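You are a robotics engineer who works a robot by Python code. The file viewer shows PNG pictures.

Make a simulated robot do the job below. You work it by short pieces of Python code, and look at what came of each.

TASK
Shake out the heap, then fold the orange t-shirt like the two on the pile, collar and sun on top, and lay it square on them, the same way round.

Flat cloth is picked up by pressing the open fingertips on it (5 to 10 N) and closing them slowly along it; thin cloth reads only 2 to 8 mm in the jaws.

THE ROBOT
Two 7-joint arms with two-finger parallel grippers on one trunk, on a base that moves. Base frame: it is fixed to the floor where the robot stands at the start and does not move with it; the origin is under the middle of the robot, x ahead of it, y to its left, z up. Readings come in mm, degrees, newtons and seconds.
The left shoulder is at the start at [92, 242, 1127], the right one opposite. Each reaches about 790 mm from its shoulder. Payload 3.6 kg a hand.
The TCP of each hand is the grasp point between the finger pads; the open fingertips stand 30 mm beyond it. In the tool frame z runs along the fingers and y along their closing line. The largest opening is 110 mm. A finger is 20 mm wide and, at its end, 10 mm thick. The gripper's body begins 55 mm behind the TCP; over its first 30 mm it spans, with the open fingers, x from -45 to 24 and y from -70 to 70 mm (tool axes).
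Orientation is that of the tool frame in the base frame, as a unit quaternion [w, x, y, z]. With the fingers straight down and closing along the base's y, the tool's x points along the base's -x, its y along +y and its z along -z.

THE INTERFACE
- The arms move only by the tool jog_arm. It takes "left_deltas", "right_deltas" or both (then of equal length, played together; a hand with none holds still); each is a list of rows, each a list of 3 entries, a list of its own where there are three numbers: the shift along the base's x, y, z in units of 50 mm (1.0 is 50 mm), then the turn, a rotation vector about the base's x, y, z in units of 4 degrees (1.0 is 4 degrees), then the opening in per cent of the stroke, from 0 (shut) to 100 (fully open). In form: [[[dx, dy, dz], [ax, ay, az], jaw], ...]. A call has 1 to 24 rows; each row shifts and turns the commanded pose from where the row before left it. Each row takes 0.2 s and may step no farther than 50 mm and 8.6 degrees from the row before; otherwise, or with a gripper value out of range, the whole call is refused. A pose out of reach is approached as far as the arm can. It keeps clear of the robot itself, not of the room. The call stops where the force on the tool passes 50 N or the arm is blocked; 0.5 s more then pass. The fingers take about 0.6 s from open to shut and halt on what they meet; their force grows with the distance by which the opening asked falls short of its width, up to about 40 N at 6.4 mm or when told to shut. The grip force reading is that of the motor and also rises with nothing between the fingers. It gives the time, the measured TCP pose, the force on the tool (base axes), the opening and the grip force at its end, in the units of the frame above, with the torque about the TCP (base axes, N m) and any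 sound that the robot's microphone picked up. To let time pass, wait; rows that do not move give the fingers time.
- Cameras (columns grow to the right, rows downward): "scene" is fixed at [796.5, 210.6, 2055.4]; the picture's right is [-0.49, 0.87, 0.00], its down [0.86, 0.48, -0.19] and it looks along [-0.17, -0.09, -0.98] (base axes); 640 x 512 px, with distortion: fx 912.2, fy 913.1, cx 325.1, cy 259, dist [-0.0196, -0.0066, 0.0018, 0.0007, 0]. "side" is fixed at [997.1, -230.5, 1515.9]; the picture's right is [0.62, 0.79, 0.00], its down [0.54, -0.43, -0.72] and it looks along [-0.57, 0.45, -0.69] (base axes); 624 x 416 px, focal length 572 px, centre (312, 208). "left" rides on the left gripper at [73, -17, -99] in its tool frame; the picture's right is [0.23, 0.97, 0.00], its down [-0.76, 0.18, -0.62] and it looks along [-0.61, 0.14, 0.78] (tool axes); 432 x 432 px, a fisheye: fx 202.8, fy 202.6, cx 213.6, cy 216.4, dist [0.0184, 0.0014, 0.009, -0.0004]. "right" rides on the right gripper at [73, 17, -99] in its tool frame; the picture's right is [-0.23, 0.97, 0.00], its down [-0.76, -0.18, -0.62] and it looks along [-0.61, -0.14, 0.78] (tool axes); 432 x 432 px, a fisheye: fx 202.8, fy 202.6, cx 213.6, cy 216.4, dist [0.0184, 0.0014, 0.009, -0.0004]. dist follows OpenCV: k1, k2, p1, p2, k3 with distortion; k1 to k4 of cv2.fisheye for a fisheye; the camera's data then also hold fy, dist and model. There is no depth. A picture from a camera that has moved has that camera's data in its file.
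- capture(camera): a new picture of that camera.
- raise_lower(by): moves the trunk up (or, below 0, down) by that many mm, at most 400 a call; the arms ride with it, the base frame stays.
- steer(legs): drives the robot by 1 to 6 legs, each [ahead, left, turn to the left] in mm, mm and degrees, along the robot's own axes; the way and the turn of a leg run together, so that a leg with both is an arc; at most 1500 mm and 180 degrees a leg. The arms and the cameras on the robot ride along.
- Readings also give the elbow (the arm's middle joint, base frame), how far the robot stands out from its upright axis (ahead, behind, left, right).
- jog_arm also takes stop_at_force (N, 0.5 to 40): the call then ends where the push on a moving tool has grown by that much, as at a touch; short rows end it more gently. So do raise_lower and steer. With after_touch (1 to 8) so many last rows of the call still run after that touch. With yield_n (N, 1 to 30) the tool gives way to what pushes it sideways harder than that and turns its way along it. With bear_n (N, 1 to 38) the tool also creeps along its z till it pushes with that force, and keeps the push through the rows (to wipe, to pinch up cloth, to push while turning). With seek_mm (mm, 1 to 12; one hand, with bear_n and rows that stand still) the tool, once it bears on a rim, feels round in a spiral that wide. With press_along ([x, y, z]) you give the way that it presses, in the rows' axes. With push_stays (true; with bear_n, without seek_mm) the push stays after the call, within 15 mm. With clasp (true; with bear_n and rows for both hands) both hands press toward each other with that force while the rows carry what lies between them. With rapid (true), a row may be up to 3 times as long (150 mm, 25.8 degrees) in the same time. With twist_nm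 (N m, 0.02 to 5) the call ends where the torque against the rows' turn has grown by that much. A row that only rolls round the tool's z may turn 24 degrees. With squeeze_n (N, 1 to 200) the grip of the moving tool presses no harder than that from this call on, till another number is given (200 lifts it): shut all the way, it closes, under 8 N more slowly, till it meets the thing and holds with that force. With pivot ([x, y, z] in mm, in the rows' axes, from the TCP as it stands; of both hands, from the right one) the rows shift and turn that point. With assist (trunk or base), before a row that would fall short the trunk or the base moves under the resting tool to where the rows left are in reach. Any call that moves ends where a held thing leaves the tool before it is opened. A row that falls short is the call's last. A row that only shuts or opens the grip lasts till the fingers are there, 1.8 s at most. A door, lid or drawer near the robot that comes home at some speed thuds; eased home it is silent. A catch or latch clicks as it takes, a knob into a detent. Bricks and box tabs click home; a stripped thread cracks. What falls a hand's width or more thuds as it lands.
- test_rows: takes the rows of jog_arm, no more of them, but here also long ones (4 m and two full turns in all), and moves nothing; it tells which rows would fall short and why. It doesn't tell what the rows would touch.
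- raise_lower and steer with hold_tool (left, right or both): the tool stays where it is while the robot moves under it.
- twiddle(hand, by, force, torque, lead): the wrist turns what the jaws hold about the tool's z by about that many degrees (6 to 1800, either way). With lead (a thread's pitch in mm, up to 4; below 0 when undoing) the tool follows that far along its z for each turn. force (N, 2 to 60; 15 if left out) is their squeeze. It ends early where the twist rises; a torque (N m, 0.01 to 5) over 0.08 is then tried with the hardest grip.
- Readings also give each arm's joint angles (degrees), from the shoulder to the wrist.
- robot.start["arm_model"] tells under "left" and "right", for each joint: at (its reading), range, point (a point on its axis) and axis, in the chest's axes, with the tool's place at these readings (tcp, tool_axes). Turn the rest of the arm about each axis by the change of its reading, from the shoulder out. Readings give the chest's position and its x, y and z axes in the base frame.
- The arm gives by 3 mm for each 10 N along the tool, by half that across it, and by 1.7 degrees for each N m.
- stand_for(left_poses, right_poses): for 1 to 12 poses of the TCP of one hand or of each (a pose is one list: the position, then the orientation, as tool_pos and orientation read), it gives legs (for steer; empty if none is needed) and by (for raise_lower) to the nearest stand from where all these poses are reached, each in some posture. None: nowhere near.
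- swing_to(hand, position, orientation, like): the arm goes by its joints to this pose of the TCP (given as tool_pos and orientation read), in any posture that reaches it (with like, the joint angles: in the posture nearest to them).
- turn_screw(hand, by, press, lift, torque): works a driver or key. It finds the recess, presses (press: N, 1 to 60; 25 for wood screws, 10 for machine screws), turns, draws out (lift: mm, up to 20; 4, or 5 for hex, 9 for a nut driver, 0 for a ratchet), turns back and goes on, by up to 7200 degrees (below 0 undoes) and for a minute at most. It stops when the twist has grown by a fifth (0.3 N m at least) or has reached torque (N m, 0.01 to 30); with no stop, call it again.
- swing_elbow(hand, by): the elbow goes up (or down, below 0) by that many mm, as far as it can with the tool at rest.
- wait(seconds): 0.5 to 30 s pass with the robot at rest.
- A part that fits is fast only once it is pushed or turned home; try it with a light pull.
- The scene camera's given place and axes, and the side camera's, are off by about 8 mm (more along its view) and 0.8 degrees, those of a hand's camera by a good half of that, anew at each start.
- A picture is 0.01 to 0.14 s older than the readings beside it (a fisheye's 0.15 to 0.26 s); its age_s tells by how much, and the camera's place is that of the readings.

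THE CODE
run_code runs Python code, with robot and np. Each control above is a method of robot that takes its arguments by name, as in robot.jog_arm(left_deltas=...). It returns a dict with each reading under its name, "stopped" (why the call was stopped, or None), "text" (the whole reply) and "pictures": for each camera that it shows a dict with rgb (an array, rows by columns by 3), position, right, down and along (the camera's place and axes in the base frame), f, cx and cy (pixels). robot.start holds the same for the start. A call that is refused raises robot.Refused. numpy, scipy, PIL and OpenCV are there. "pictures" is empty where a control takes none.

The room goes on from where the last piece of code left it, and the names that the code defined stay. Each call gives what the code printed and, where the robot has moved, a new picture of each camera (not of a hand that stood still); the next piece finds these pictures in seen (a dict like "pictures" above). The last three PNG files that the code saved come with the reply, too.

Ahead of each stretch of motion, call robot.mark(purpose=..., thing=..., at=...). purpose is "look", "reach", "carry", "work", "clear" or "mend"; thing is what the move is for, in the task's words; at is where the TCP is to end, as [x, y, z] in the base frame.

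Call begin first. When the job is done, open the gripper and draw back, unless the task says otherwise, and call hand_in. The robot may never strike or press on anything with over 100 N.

Request:
begin()

```text
The code runs in /workdir/runs/start0.
time: 0.0
left_tool_pos: [347.1, 278.8, 1068.2]
left_orientation: [0.004, 0.0, 1.0, 0.003]
left_wrist_force: [0.0, 0.0, 0.0]
left_wrist_torque: [0.0, 0.0, 0.0]
left_opening: 109.9
left_finger_force: 0.0
left_joint angles: [155.9, 67.3, -120.1, 134.4, 154.4, -112.5, 98.9]
left_elbow: [187.8, 520.1, 1235.1]
right_tool_pos: [458.1, -124.5, 1035.1]
right_orientation: [-0.003, 0.0, 1.0, -0.004]
right_wrist_force: [0.0, 0.0, 0.0]
right_wrist_torque: [0.0, 0.0, 0.0]
right_opening: 109.9
right_finger_force: 0.0
right_joint angles: [128.1, 33.1, -103.8, 108.8, -100.5, 102.2, -139.9]
right_elbow: [344.1, -387.9, 1243.0]
trunk travel left (down, up): [-244.0, 519.0]
robot x, y, heading: [-2.7, -1.9, 0.0]
stands out: [520.0, 270.0, 590.0, 460.0]
chest position: [73.4, -0.1, 1130.3]
chest axes: [[0.9792, 0.0, -0.203], [0.0, 1.0, -0.0001], [0.203, 0.0001, 0.9792]]
at 0 s; pictures: scene, right, left, side
```

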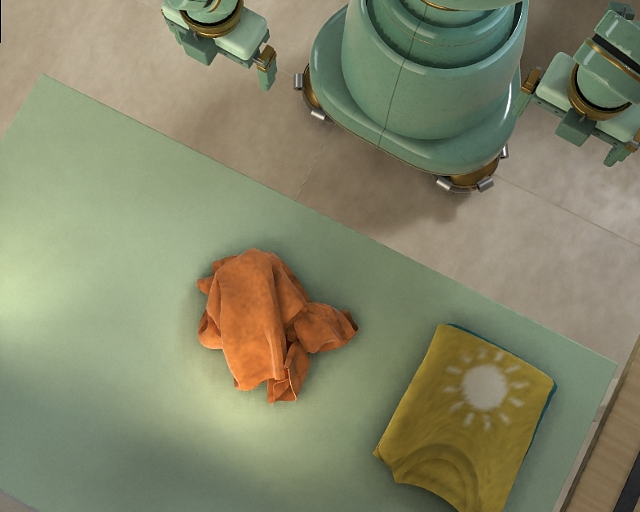

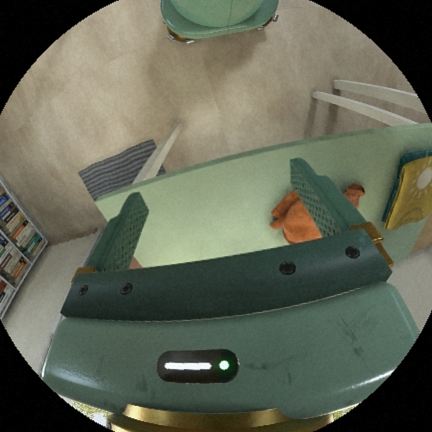

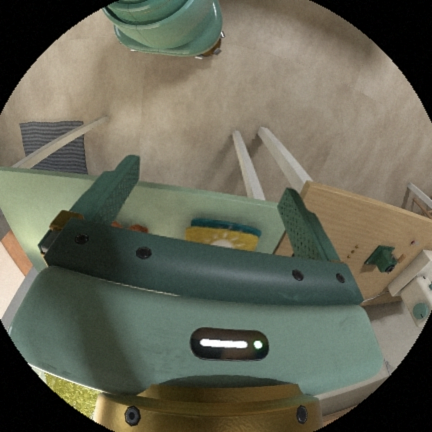

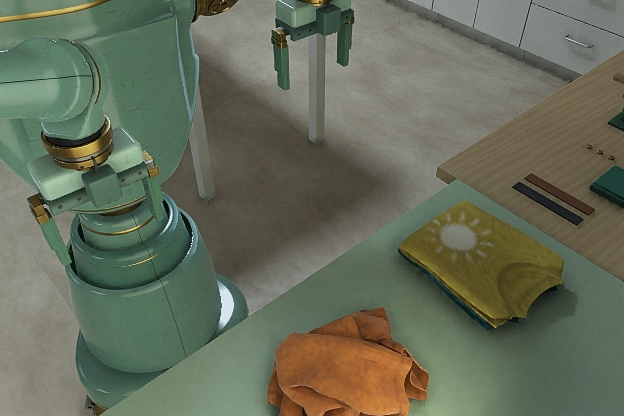

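```python
import cv2, os
from PIL import Image
print(robot.start.keys())
P=robot.start['pictures']
for k,v in P.items():
    print(k,{a:(b if a!='rgb' else b.shape) for a,b in v.items()})
print(robot.start['arm_model'])
def up(img,box,s,name):
    x0,y0,x1,y1=box
    im=Image.fromarray(img[y0:y1,x0:x1]).resize(((x1-x0)*s,(y1-y0)*s),Image.BICUBIC); im.save(name)
up(P['scene']['rgb'],(170,220,390,430),5,'a.png')
up(P['scene']['rgb'],(350,300,640,512),4,'b.png')
up(P['side']['rgb'],(240,160,624,416),3,'c.png')
```

```text
dict_keys(['stopped', 'text', 'time', 'left_tool_pos', 'left_orientation', 'left_wrist_force', 'left_wrist_torque', 'left_opening', 'left_finger_force', 'left_joint angles', 'left_elbow', 'right_tool_pos', 'right_orientation', 'right_wrist_force', 'right_wrist_torque', 'right_opening', 'right_finger_force', 'right_joint angles', 'right_elbow', 'trunk travel left (down, up)', 'robot x, y, heading', 'stands out', 'chest position', 'chest axes', 'pictures', 'arm_model'])
scene {'position': array([ 796.5,  210.6, 2055.4]), 'right': array([-0.4882,  0.8727,  0.    ]), 'down': array([ 0.8567,  0.4793, -0.1906]), 'along': array([-0.1664, -0.0931, -0.9817]), 'f': 912.2, 'cx': 325.1, 'cy': 259.0, 'fy': 913.1, 'dist': array([-0.0196, -0.0066,  0.0018,  0.0007,  0.    ]), 'model': 'radial', 'age_s': 0.072, 'rgb': (512, 640, 3)}
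right {'position': array([ 384.5, -107.5, 1134.3]), 'right': array([ 0.2261,  0.9741, -0.007 ]), 'down': array([ 0.7652, -0.1731,  0.6202]), 'along': array([ 0.6028, -0.1456, -0.7845]), 'f': 202.8, 'cx': 213.6, 'cy': 216.4, 'fy': 202.6, 'dist': array([ 0.0184,  0.0014,  0.009 , -0.0004]), 'model': 'fisheye', 'age_s': 0.231, 'rgb': (432, 432, 3)}
left {'position': array([ 272.7,  261.4, 1164.5]), 'right': array([-0.2277,  0.9738,  0.0049]), 'down': array([0.757 , 0.1738, 0.6299]), 'along': array([ 0.6125,  0.1471, -0.7766]), 'f': 202.8, 'cx': 213.6, 'cy': 216.4, 'fy': 202.6, 'dist': array([ 0.0184,  0.0014,  0.009 , -0.0004]), 'model': 'fisheye', 'age_s': 0.195, 'rgb': (432, 432, 3)}
side {'position': array([ 997.1, -230.5, 1515.9]), 'right': array([0.6166, 0.7873, 0.    ]), 'down': array([ 0.5429, -0.4252, -0.7242]), 'along': array([-0.5701,  0.4465, -0.6896]), 'f': 571.5, 'cx': 312.0, 'cy': 208.0, 'age_s': 0.088, 'rgb': (416, 624, 3)}
{'left': {'at': [155.95, 67.3, -120.12, 134.37, 154.43, -112.47, 98.93], 'range': [[-66.0, 170.0], [-23.0, 147.0], [-147.0, 147.0], [2.0, 144.0], [-164.0, 164.0], [-164.0, 164.0], [-172.0, 172.0]], 'point': [[19.3, 173.6, 0.2], [19.3, 241.6, 0.2], [34.0, 328.0, 33.2], [91.2, 519.7, 125.5], [151.9, 450.7, 155.4], [240.0, 277.6, 180.5], [251.6, 278.0, 126.8]], 'axis': [[0.0, -1.0, -0.0001], [-0.9134, 0.0, 0.4071], [-0.1571, -0.9225, -0.3525], [0.6016, 0.1937, -0.775], [-0.45, 0.8837, -0.1285], [-0.9417, 0.1315, 0.3098], [-0.2104, -0.0062, 0.9776]], 'slides': [False, False, False, False, False, False, False], 'tcp': [280.0, 278.8, -5.2], 'tool_axes': [[-0.9776, 0.0002, -0.2104], [-0.0011, 1.0, 0.0061], [0.2104, 0.0062, -0.9776]]}, 'right': {'at': [128.05, 33.13, -103.78, 108.84, -100.48, 102.24, -139.89], 'range': [[-66.0, 170.0], [-23.0, 147.0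], [-147.0, 147.0], [2.0, 144.0], [-164.0, 164.0], [-164.0, 164.0], [-172.0, 172.0]], 'point': [[19.4, -173.8, 0.2], [19.4, -241.8, 0.2], [81.1, -293.0, 48.5], [241.5, -388.6, 165.4], [294.6, -308.8, 177.8], [357.6, -123.5, 171.1], [368.5, -123.9, 117.2]], 'axis': [[0.0, -1.0, -0.0001], [0.6168, 0.0001, -0.7871], [0.6592, -0.5465, 0.5165], [-0.4966, 0.1993, 0.8448], [0.3216, 0.9463, -0.0342], [-0.4474, 0.6587, -0.6049], [0.1979, -0.0063, -0.9802]], 'slides': [False, False, False, False, False, False, False], 'tcp': [395.2, -124.7, -15.1], 'tool_axes': [[-0.9802, -0.0006, -0.1979], [0.0007, 1.0, -0.0063], [0.1979, -0.0063, -0.9802]]}}
at 0 s; pictures: a.png, b.png, c.png
```

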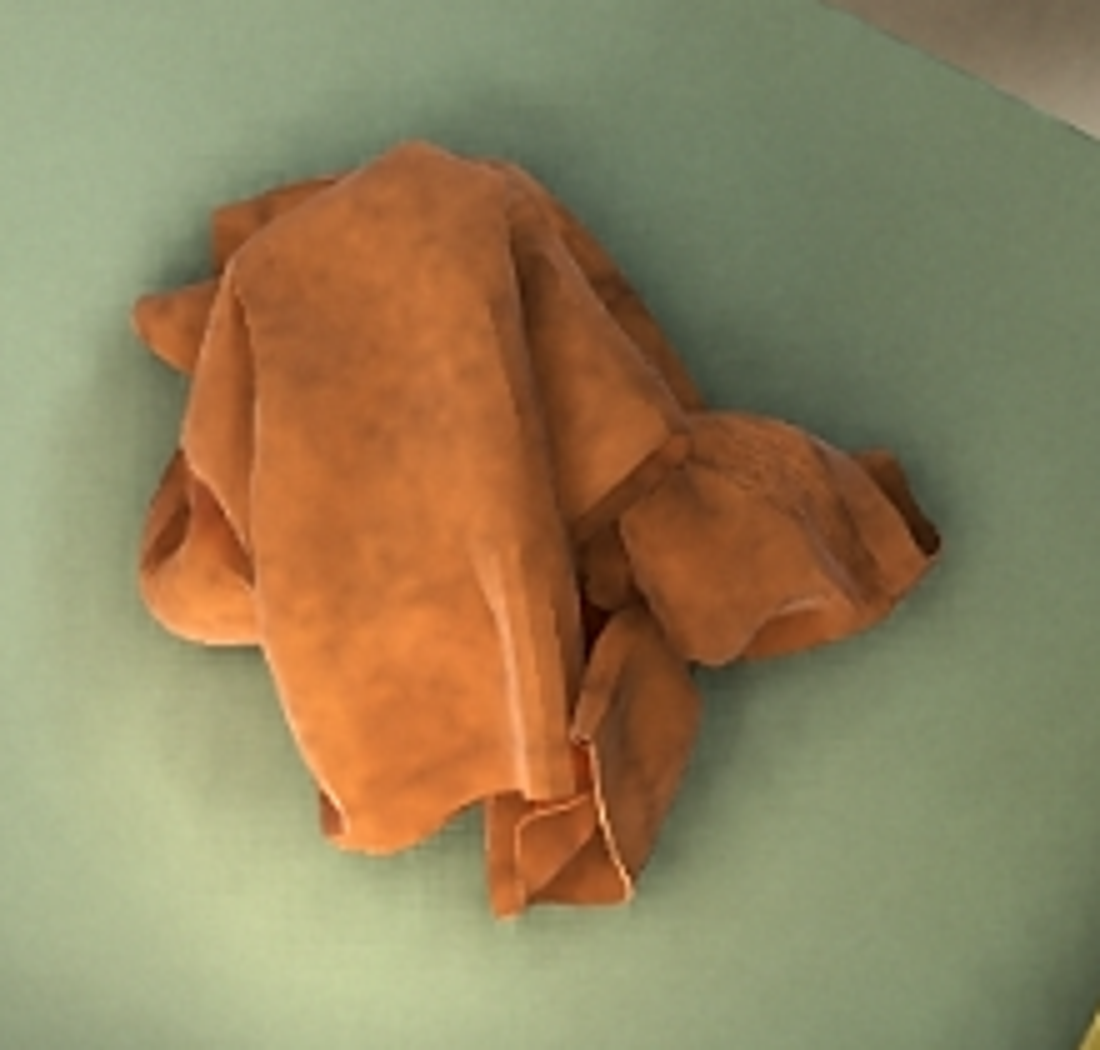

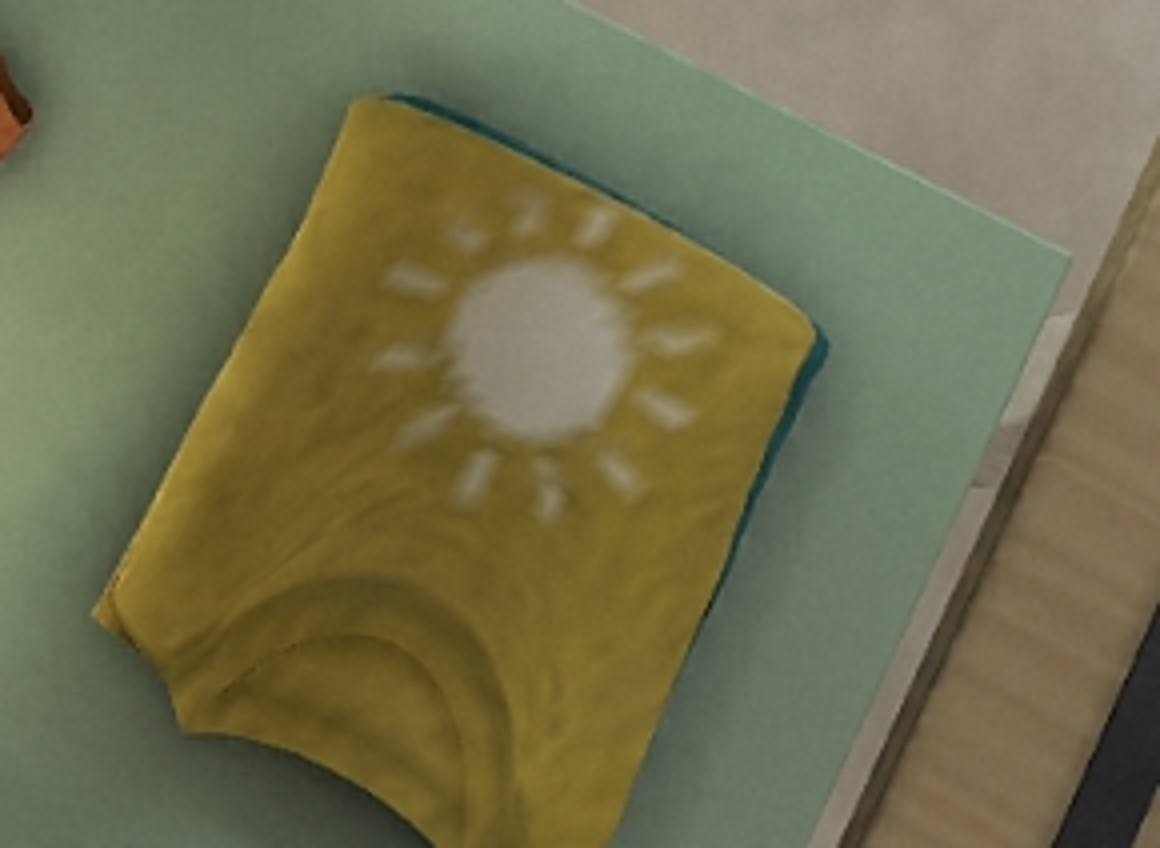

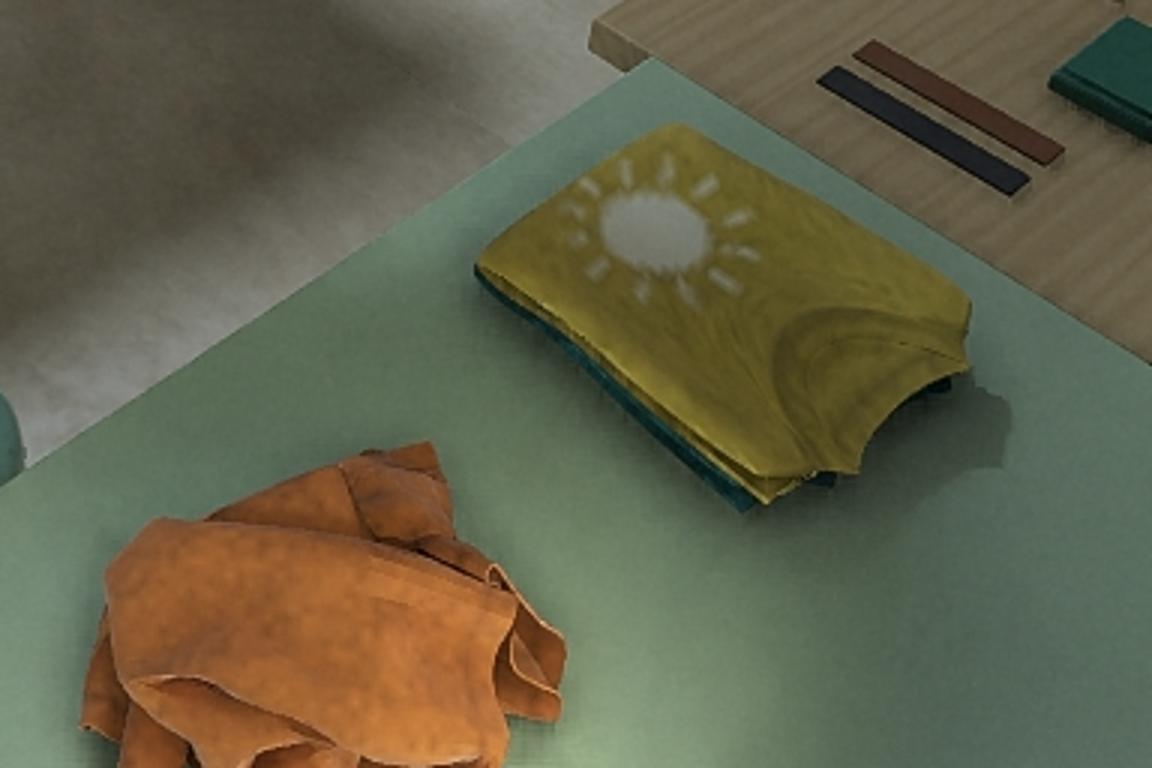

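```python
def Rcam(c): return np.array([c['right'],c['down'],c['along']])
def Kmat(c): return np.array([[c['f'],0,c['cx']],[0,c.get('fy',c['f']),c['cy']],[0,0,1.]])
def ray(c,uv):
    uv=np.array(uv,float).reshape(-1,1,2)
    if c.get('model')=='fisheye':
        n=cv2.fisheye.undistortPoints(uv,Kmat(c),np.array(c['dist'],float))
    else:
        n=cv2.undistortPoints(uv,Kmat(c),np.array(c.get('dist',np.zeros(5)),float))
    n=n.reshape(-1,2); d=np.c_[n,np.ones(len(n))]@Rcam(c)
    return d/np.linalg.norm(d,axis=1)[:,None]
def proj(c,X):
    X=np.array(X,float).reshape(-1,3); Y=(X-c['position'])@Rcam(c).T
    if c.get('model')=='fisheye':
        r=np.hypot(Y[:,0],Y[:,1]); th=np.arctan2(r,Y[:,2]); k=c['dist']
        td=th*(1+k[0]*th**2+k[1]*th**4+k[2]*th**6+k[3]*th**8)
        return np.c_[c['cx']+c['f']*td*Y[:,0]/np.maximum(r,1e-9),c['cy']+c['fy']*td*Y[:,1]/np.maximum(r,1e-9)]
    x=Y[:,0]/Y[:,2];y=Y[:,1]/Y[:,2]; k=c.get('dist',np.zeros(5)); r2=x*x+y*y
    f=1+k[0]*r2+k[1]*r2**2+k[4]*r2**3
    xd=x*f+2*k[2]*x*y+k[3]*(r2+2*x*x); yd=y*f+k[2]*(r2+2*y*y)+2*k[3]*x*y
    return np.c_[c['cx']+c['f']*xd,c['cy']+c.get('fy',c['f'])*yd]
def onz(c,uv,z):
    d=ray(c,uv); t=(z-c['position'][2])/d[:,2]; return c['position']+d*t[:,None]
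def tri(*a):
    A=np.zeros((3,3));b=np.zeros(3);L=[]
    for c,uv in a:
        d=ray(c,uv)[0];M=np.eye(3)-np.outer(d,d);A+=M;b+=M@c['position'];L.append((M,c['position']))
    X=np.linalg.solve(A,b); return X.round(1),[round(float(np.linalg.norm(M@(X-p))),1) for M,p in L]
S,D=P['scene'],P['side']
print('table corner',tri((S,(350+1072/4,300+257/4)),(D,(240+652/3,160+58/3))))
print('sun',tri((S,(350+540/4,300+347/4)),(D,(240+655/3,160+230/3))))
print('collar tip',tri((S,(350+183/4,300+730/4)),(D,(240+858/3,160+472/3))))
print('corner',tri((S,(350+92/4,300+613/4)),(D,(240+768/3,160+503/3))))
print('corner near',tri((S,(350+355/4,300+98/4)),(D,(240+476/3,160+265/3))))
print('heap corner',tri((S,(170+632/5,220+902/5)),(D,(240+565/3,160+645/3))))
print('heap corner2',tri((S,(170+500/5,220+918/5)),(D,(240+558/3,160+720/3))))
print('heap corner3',tri((S,(170+580/5,220+740/5)),(D,(240+492/3,160+566/3))))
print('heap top',tri((S,(170+415/5,220+143/5)),(D,(240+110/3,160+570/3))))
print('table right corner',tri((S,(44,74)),(P['right'],(95,200))))
up(P['right']['rgb'],(60,100,432,300),3,'a.png')
up(P['left']['rgb'],(0,130,432,300),3,'b.png')
```

```text
table corner (array([509.6, 515.3, 788.1]), [3.6, 3.6])
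sun (array([634. , 364.2, 828. ]), [1.9, 1.9])
collar tip (array([802. , 319.9, 825.8]), [1.1, 1.1])
corner (array([783.9, 276.4, 818.3]), [0.7, 0.7])
corner near (array([589.5, 271.3, 823.6]), [2.2, 2.2])
heap corner (array([772.2, 152.4, 802.2]), [1.7, 1.7])
heap corner2 (array([794.4, 123.5, 799.6]), [0.6, 0.6])
heap corner3 (array([744.1, 122.9, 862.3]), [1.1, 1.1])
heap top (array([6.239e+02, 5.000e-01, 8.293e+02]), [0.6, 0.6])
table right corner (array([ 540.1, -409.2,  799.2]), [6.1, 6.1])
at 0 s; pictures: a.png, b.png
```

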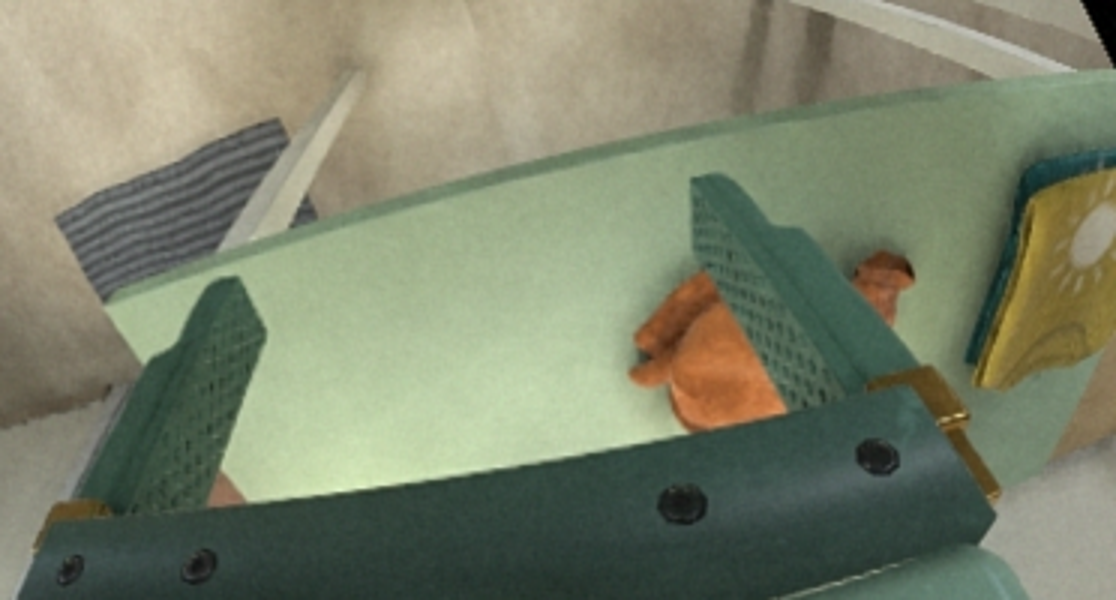

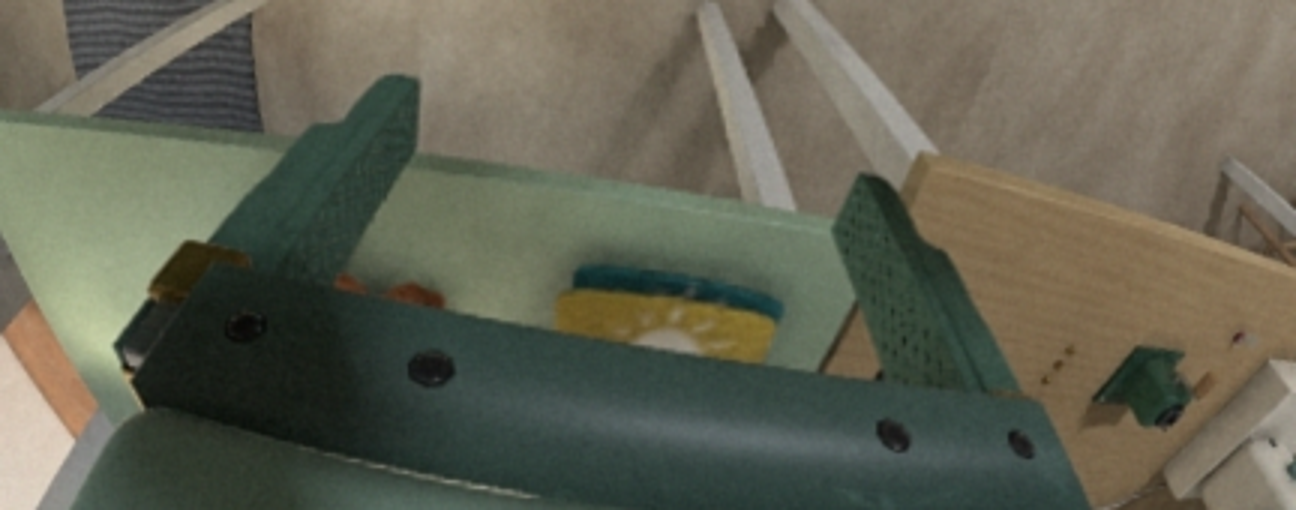

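```python
def topview(c,z,xr=(450,1150),yr=(-450,550),s=1.0,name='t.png',grid=50,pts=None):
    # image: up = +x, left = +y
    xs=np.arange(xr[1],xr[0],-1/s); ys=np.arange(yr[1],yr[0],-1/s)
    X,Y=np.meshgrid(xs,ys,indexing='ij')
    uv=proj(c,np.c_[X.ravel(),Y.ravel(),np.full(X.size,z)]).reshape(X.shape+(2,)).astype(np.float32)
    im=cv2.remap(c['rgb'],uv[...,0],uv[...,1],cv2.INTER_CUBIC)
    im=np.ascontiguousarray(im)
    if grid:
        for x in range(int(np.ceil(xr[0]/grid))*grid,xr[1],grid):
            r=int((xr[1]-x)*s); cv2.putText(im,str(x),(2,r+4),0,0.4,(255,255,255),1)
            for y in range(int(np.ceil(yr[0]/grid))*grid,yr[1],grid):
                q=int((yr[1]-y)*s); cv2.drawMarker(im,(q,r),(0,0,255),cv2.MARKER_CROSS,5,1)
        for y in range(int(np.ceil(yr[0]/grid))*grid,yr[1],grid):
            q=int((yr[1]-y)*s); cv2.putText(im,str(y),(q-12,12),0,0.4,(255,255,255),1)
    if pts is not None:
        for p in pts: cv2.circle(im,(int((yr[1]-p[1])*s),int((xr[1]-p[0])*s)),4,(255,0,255),1)
    if name: Image.fromarray(im).save(name)
    return im
topview(S,792,xr=(450,1200),name='a.png',s=1.1)
topview(S,826,xr=(530,870),yr=(220,520),s=3,name='b.png')
topview(D,826,xr=(530,870),yr=(220,520),s=3,name='c.png')
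print(onz(S,[(44,74),(0,138),(0,488),(40,512),(617,364),(553,512)],792))
```

```text
[[ 542.19500968 -406.84641865  792.        ]
 [ 656.63017223 -409.47958727  792.        ]
 [1070.88999143 -138.97529829  792.        ]
 [1070.70445378  -74.83100703  792.        ]
 [ 514.0970128   514.74764767  792.        ]
 [ 734.23060726  525.7477833   792.        ]]
at 0 s; pictures: a.png, b.png, c.png
```

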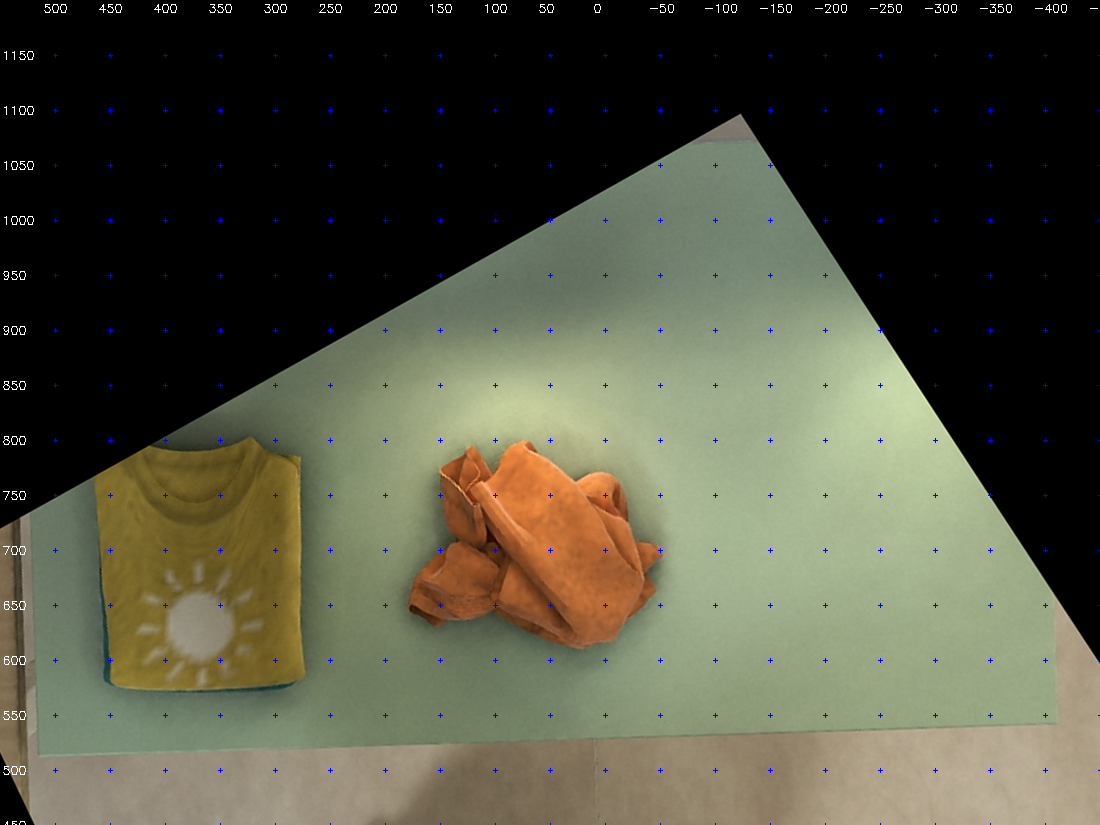

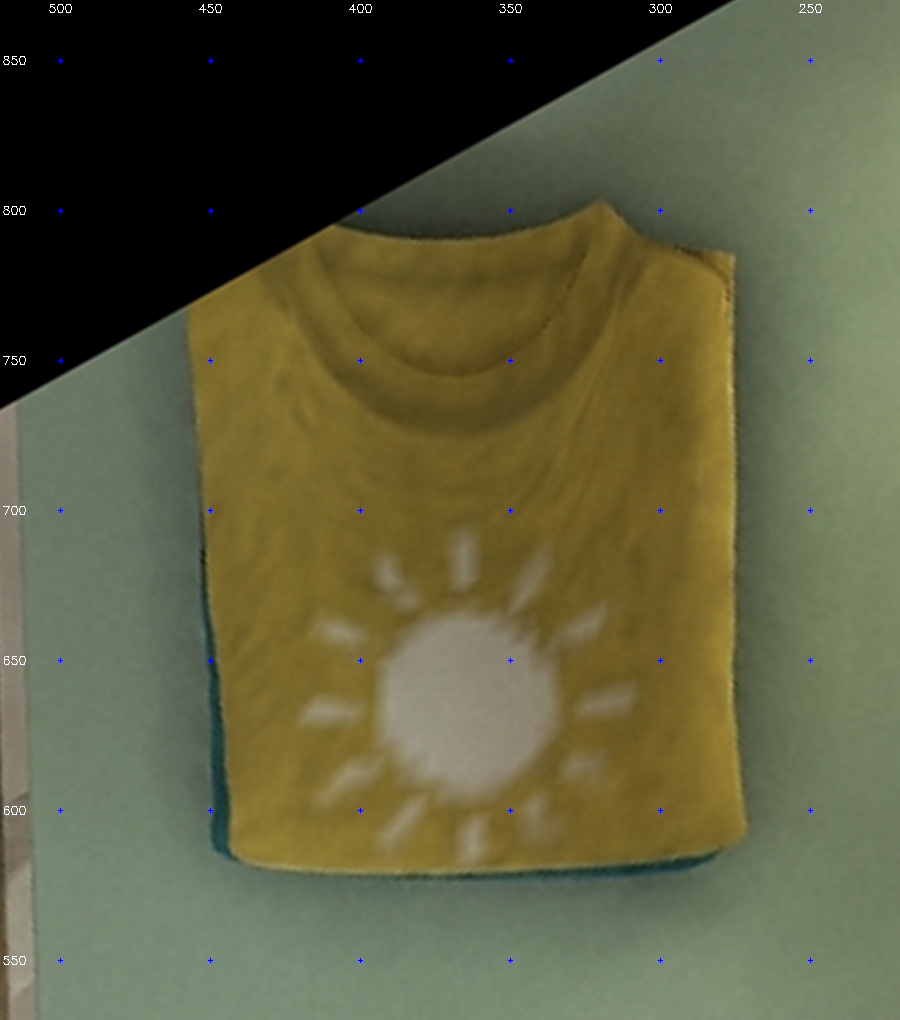

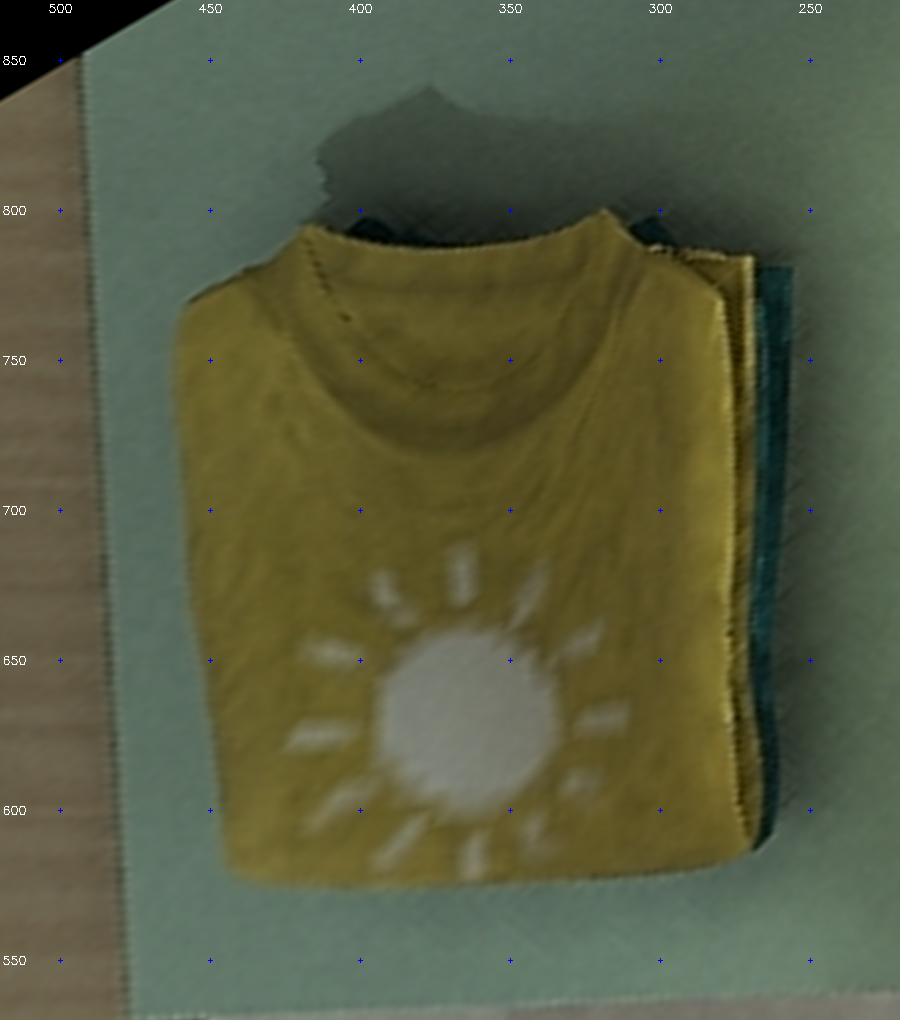

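```python
from scipy.spatial.transform import Rotation as Rot, Slerp
def q2R(q): return Rot.from_quat([q[1],q[2],q[3],q[0]])
def R2q(R):
    q=R.as_quat(); return [float(q[3]),float(q[0]),float(q[1]),float(q[2])]
DOWN=q2R([0,0,1,0])
def ori(yaw=0,pitch=0,roll=0):
    # yaw about z (applied first), then pitch: fingers lean toward +x, roll: fingers lean toward +y
    return Rot.from_euler('x',roll,degrees=True)*Rot.from_euler('y',-pitch,degrees=True)*Rot.from_euler('z',yaw,degrees=True)*DOWN
print(ori(0,30,0).apply([0,0,1]),ori(0,0,30).apply([0,0,1]))
for x in (850,900,950,1000):
  for p in (0,25):
    r=robot.stand_for(left_poses=[[x,80,822]+R2q(ori(0,p)),[600,80,822]+R2q(ori())],right_poses=[[x,-220,822]+R2q(ori(0,p)),[600,-220,822]+R2q(ori())])
    print(x,p,r['text'])
print(onz(S,[(385,150),(440,175)],200), onz(S,[(470,135)],300))
up(P['side']['rgb'],(255,295,440,416),6,'a.png')
g=P['scene']['rgb'][235:415,185:370].astype(float)
g=cv2.resize(g,None,fx=6,fy=6,interpolation=cv2.INTER_CUBIC)
l=g[...,0]; l=np.clip((l-60)*1.5,0,255).astype(np.uint8)
Image.fromarray(cv2.createCLAHE(3,(4,4)).apply(l)).save('b.png')
```

```text
[ 0.5        0.        -0.8660254] [ 0.         0.5       -0.8660254]
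850 0 legs: [[300.0, -75.0, 0.0]]
by: 0.0
850 25 legs: [[225.0, -75.0, 0.0]]
by: 0.0
900 0 legs: [[300.0, -75.0, 0.0]]
by: 0.0
900 25 legs: [[225.0, -75.0, 0.0]]
by: -100.0
950 0 legs: [[375.0, -75.0, 0.0]]
by: 100.0
950 25 legs: [[300.0, -75.0, 0.0]]
by: 0.0
1000 0 legs: None
by: None
1000 25 legs: [[300.0, -75.0, 0.0]]
by: 0.0
[[214.40777098  30.58524235 200.        ]
 [206.04999627 158.13661245 200.        ]] [[134.2782813  174.70352415 300.        ]]
at 0 s; pictures: scene, side, a.png, b.png
```

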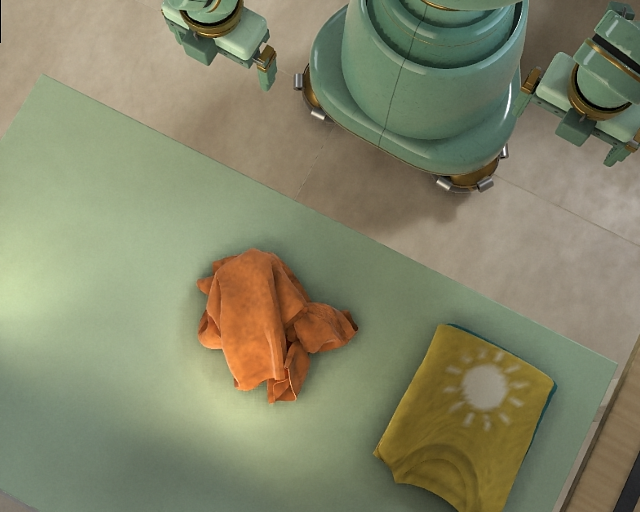

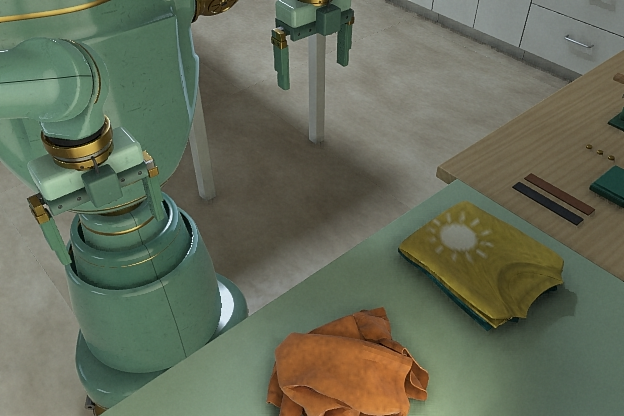

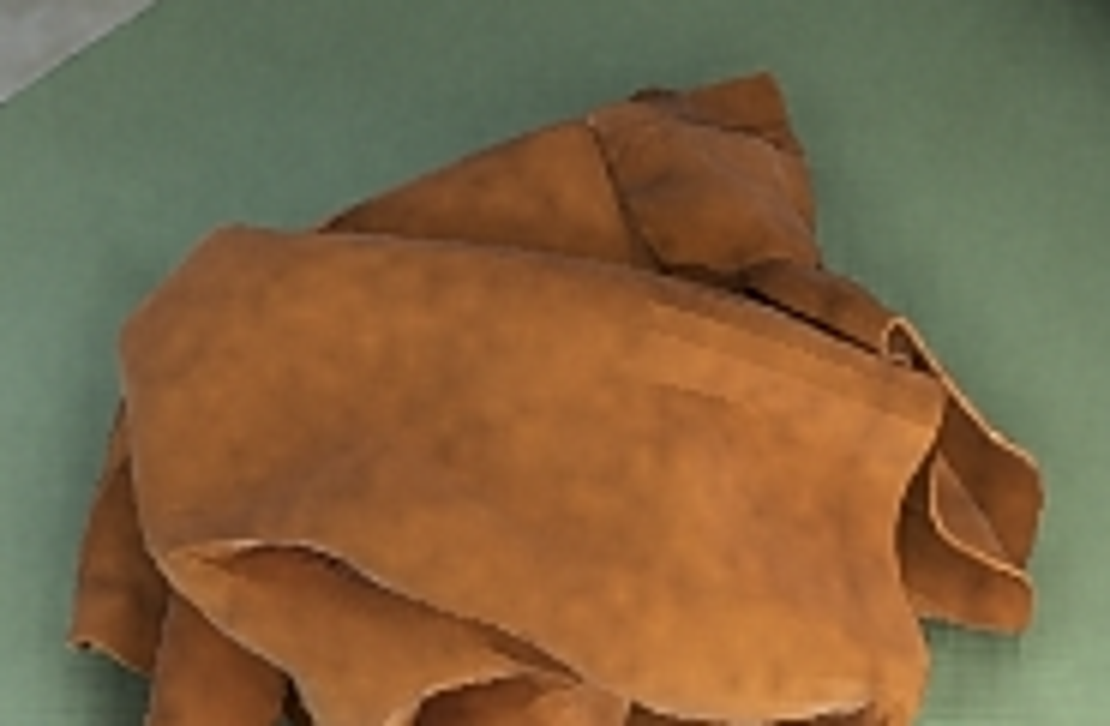

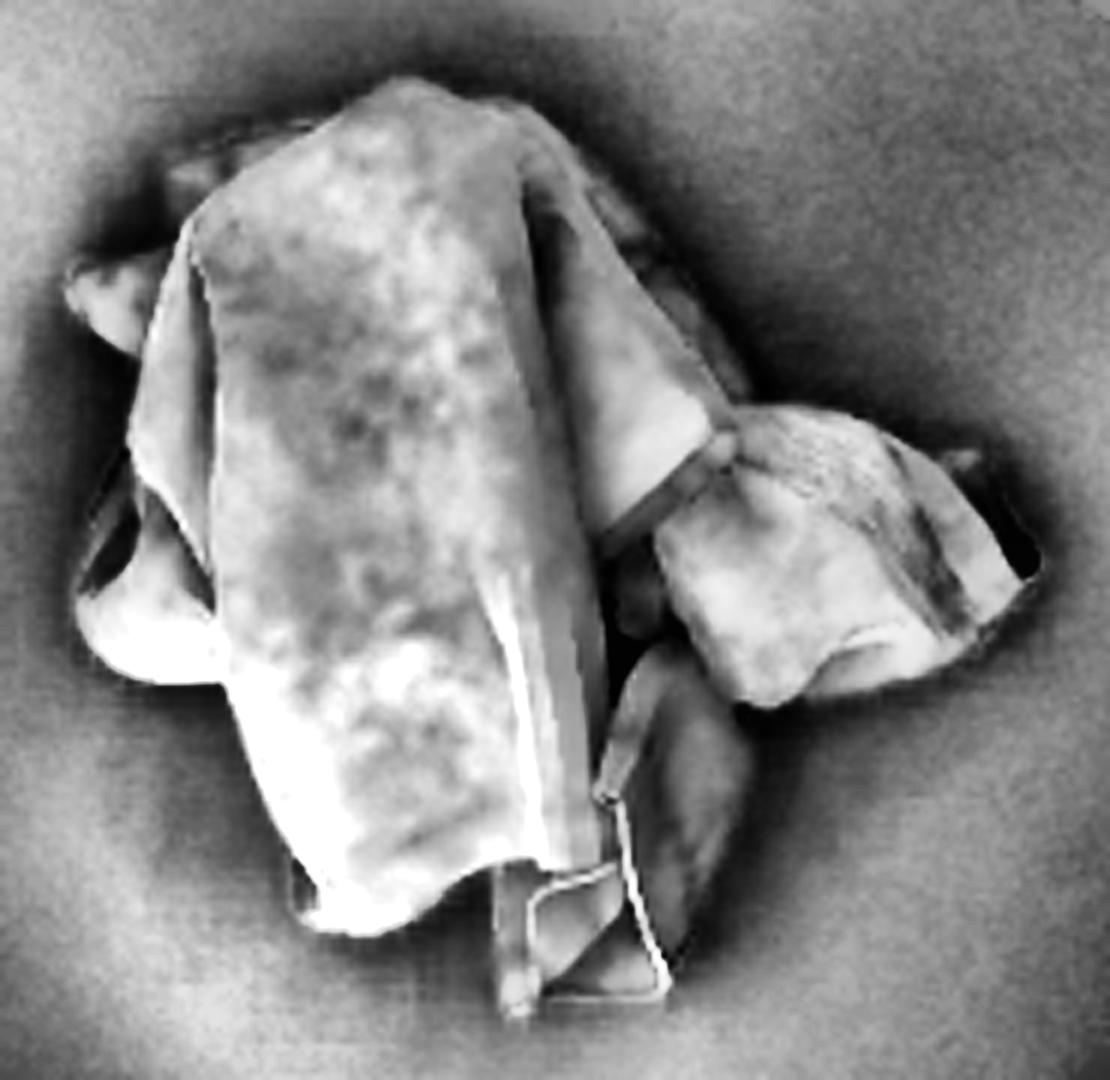

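```python
robot.mark(purpose="reach",thing="orange t-shirt",at=[577,239,1068])
r=robot.steer(legs=[[230,-40,0]])
print(r['text'])
last=r
```

```text
time: 3.4
left_tool_pos: [577.0, 241.4, 1068.3]
left_orientation: [0.003, -0.003, 1.0, 0.003]
left_wrist_force: [0.1, -0.2, -0.1]
left_wrist_torque: [0.03, 0.0, 0.0]
left_opening: 109.9
left_finger_force: 0.0
left_joint angles: [156.0, 67.3, -120.1, 134.3, 154.5, -112.5, 98.9]
left_elbow: [415.9, 481.9, 1235.0]
right_tool_pos: [690.4, -161.5, 1034.7]
right_orientation: [-0.004, -0.004, 1.0, -0.004]
right_wrist_force: [-0.3, 0.2, 0.1]
right_wrist_torque: [-0.04, -0.04, 0.0]
right_opening: 109.9
right_finger_force: 0.2
right_joint angles: [128.1, 33.2, -103.8, 108.8, -100.4, 102.3, -140.0]
right_elbow: [576.9, -426.0, 1243.0]
trunk travel left (down, up): [-244.0, 519.0]
robot x, y, heading: [233.2, -40.8, 0.3]
stands out: [520.0, 310.0, 590.0, 460.0]
chest position: [304.9, -38.9, 1130.4]
chest axes: [[0.9791, 0.0059, -0.2035], [-0.006, 1.0, 0.0002], [0.2035, 0.001, 0.9791]]
at 3 s; pictures: scene, right, left, side
```

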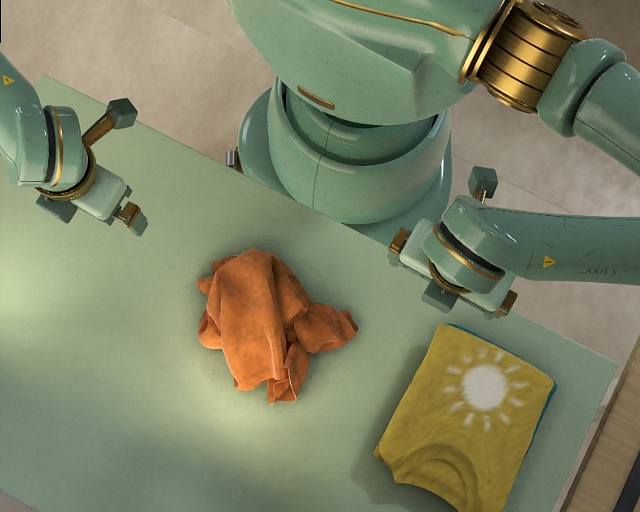

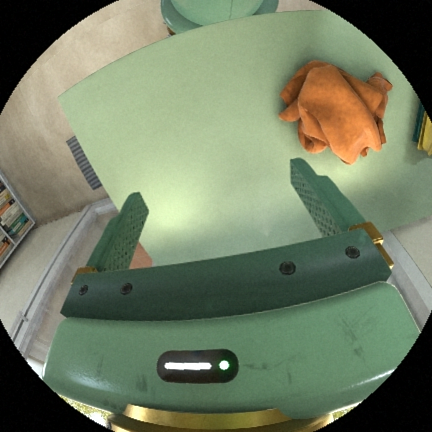

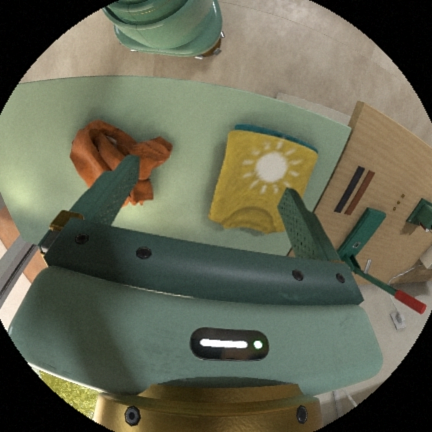

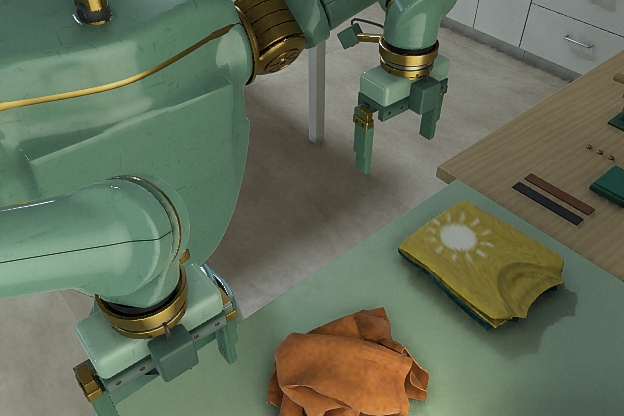

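```python
P1=dict(seen)
up(seen['right']['rgb'],(265,45,410,180),7,'a.png')
up(seen['left']['rgb'],(55,105,190,220),8,'b.png')
L=seen['left'];Rr=seen['right']
print('sun',tri((S,(350+540/4,300+347/4)),(D,(240+655/3,160+230/3)),(L,(271,167))))
print('corner',tri((S,(617,364)),(L,(351,127))))
topview(L,826,xr=(530,870),yr=(220,520),s=3,name='c.png')
```

```text
sun (array([631.7, 366.5, 823.3]), [3.3, 1.7, 1.9])
corner (array([505.2, 519.9, 783.2]), [7.3, 7.3])
at 3 s; pictures: a.png, b.png, c.png
```

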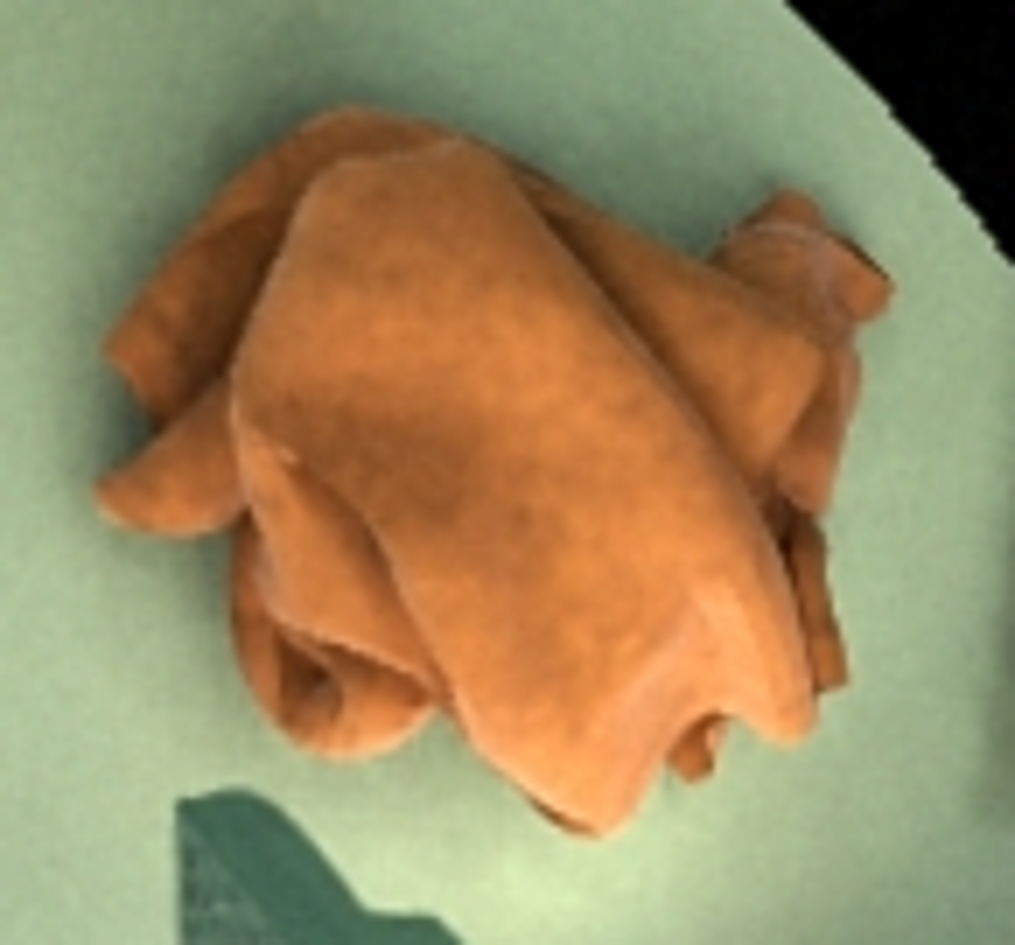

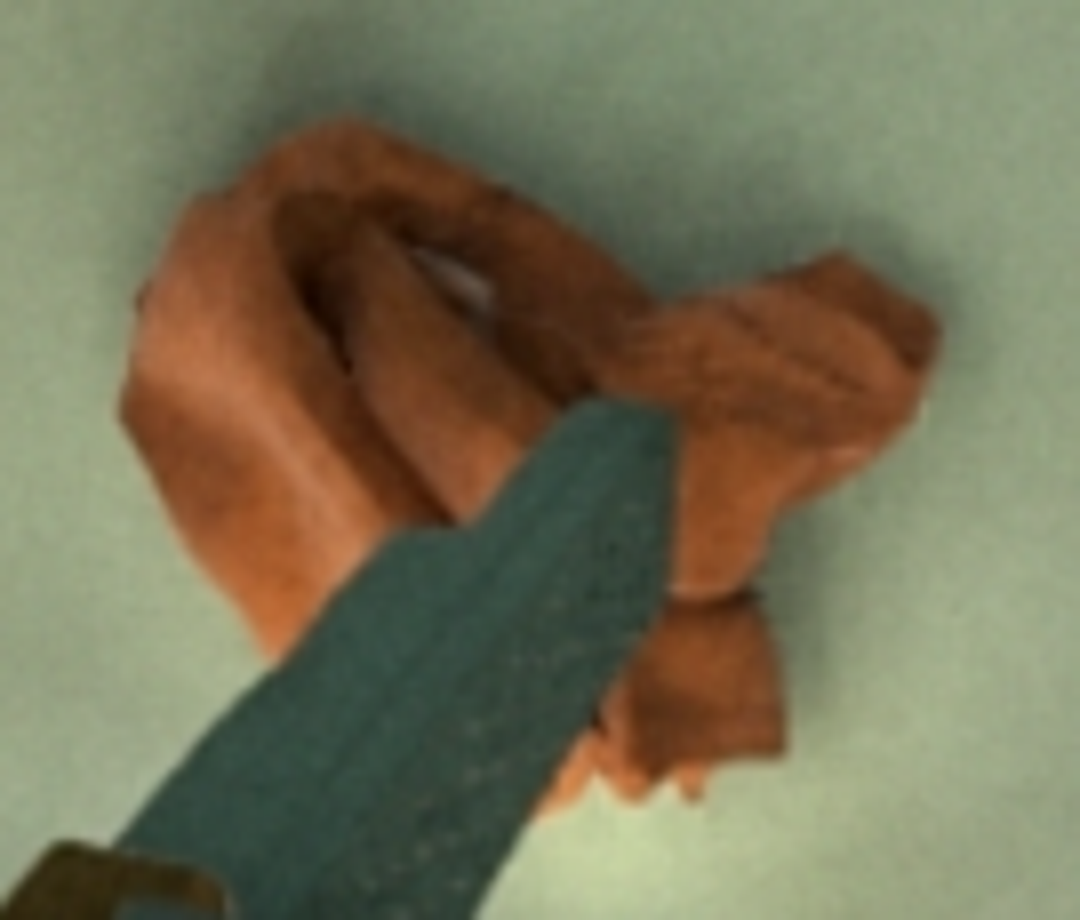

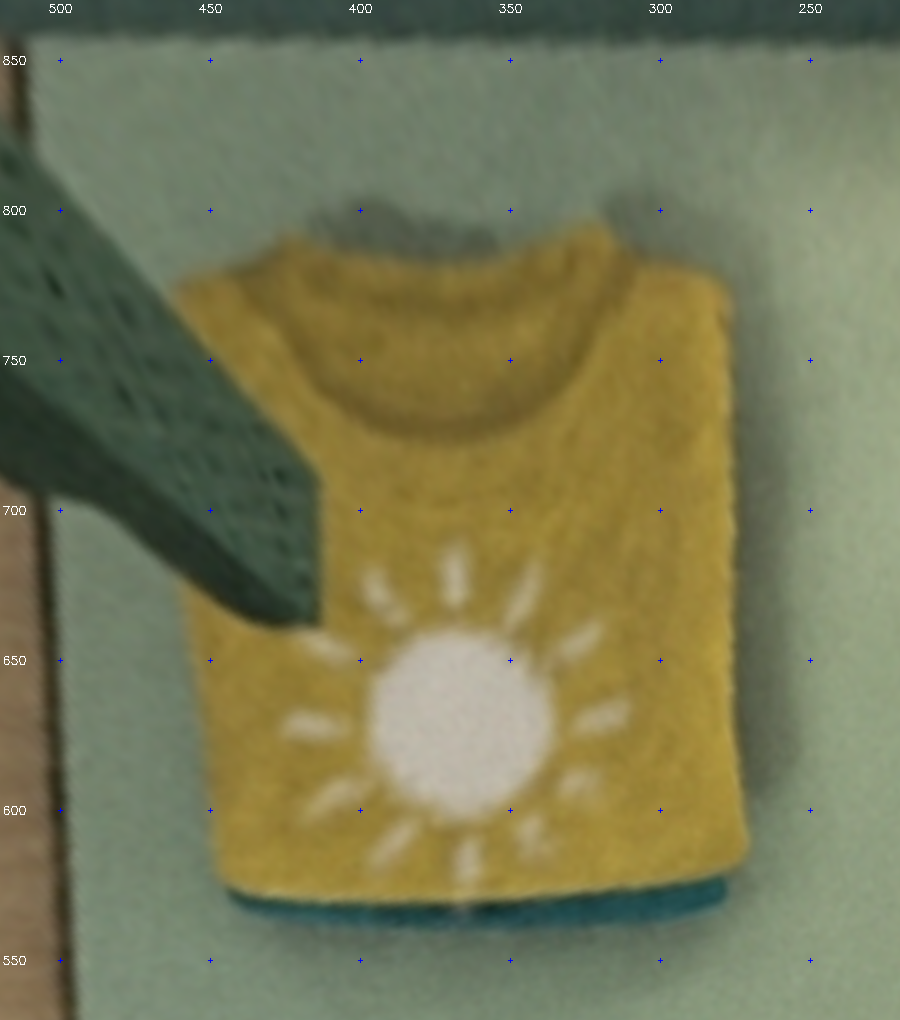

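```python
s5=lambda u,v:(S,(170+u/5-.4,220+v/5-.4)); d6=lambda u,v:(D,(255+u/6-.4,295+v/6-.4)); r7=lambda u,v:(Rr,(265+u/7-.4,45+v/7-.4)); l8=lambda u,v:(L,(55+u/8-.4,105+v/8-.4))
print('collar tip',tri(s5(940,545),d6(770,73),r7(890,295),l8(925,370)))
print('collar tip',tri(s5(940,545),d6(770,73)))
print('bump',tri(s5(715,665),r7(822,510),l8(735,590)))
print('bump',tri(s5(715,665),d6(725,280)))
print('bump2',tri(s5(622,520),d6(660,262)))
print('other collar',tri(s5(890,452),r7(795,192),l8(840,252)))
print('sleeve corner',tri(s5(632,902),d6(1040,480),l8(785,752)))
print('fold tip',tri(s5(685,440),d6(590,120),r7(825,350)))
# stack several pictures for less grain
def stack(cam,n=8):
    ims=[];
    for i in range(n):
        c=robot.capture(camera=cam)['pictures'][cam]; ims.append(c['rgb'].astype(float))
    c=dict(c); c['rgb']=np.mean(ims,0).round().astype(np.uint8); return c
S2=stack('scene');D2=stack('side')
def enh(c,box,s,name,g=1.4):
    x0,y0,x1,y1=box; im=c['rgb'][y0:y1,x0:x1].astype(np.float32)
    im=cv2.resize(im,None,fx=s,fy=s,interpolation=cv2.INTER_CUBIC)
    im=im+1.0*(im-cv2.GaussianBlur(im,(0,0),s*2))
    Image.fromarray(np.clip(im*g,0,255).astype(np.uint8)).save(name)
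enh(S2,(260,285,370,410),8,'a.png');enh(D2,(330,298,440,410),9,'b.png')
```

```text
collar tip (array([647.9, 178.3, 806.7]), [0.4, 1.6, 2.6, 1.6])
collar tip (array([648.5, 179. , 806.6]), [0.7, 0.7])
bump (array([705. , 141.2, 824.6]), [3.1, 4.6, 2.1])
bump (array([697.1, 134.5, 806.3]), [11.5, 11.5])
bump2 (array([688.5, 102.5, 840.6]), [0.9, 0.9])
other collar (array([626.2, 152.5, 795. ]), [4.6, 5.8, 1.9])
sleeve corner (array([771.2, 151.7, 801.2]), [2.4, 1.5, 1.3])
fold tip (array([658.1, 108.2, 856.2]), [4.3, 0.6, 3.8])
at 3 s; pictures: a.png, b.png
```

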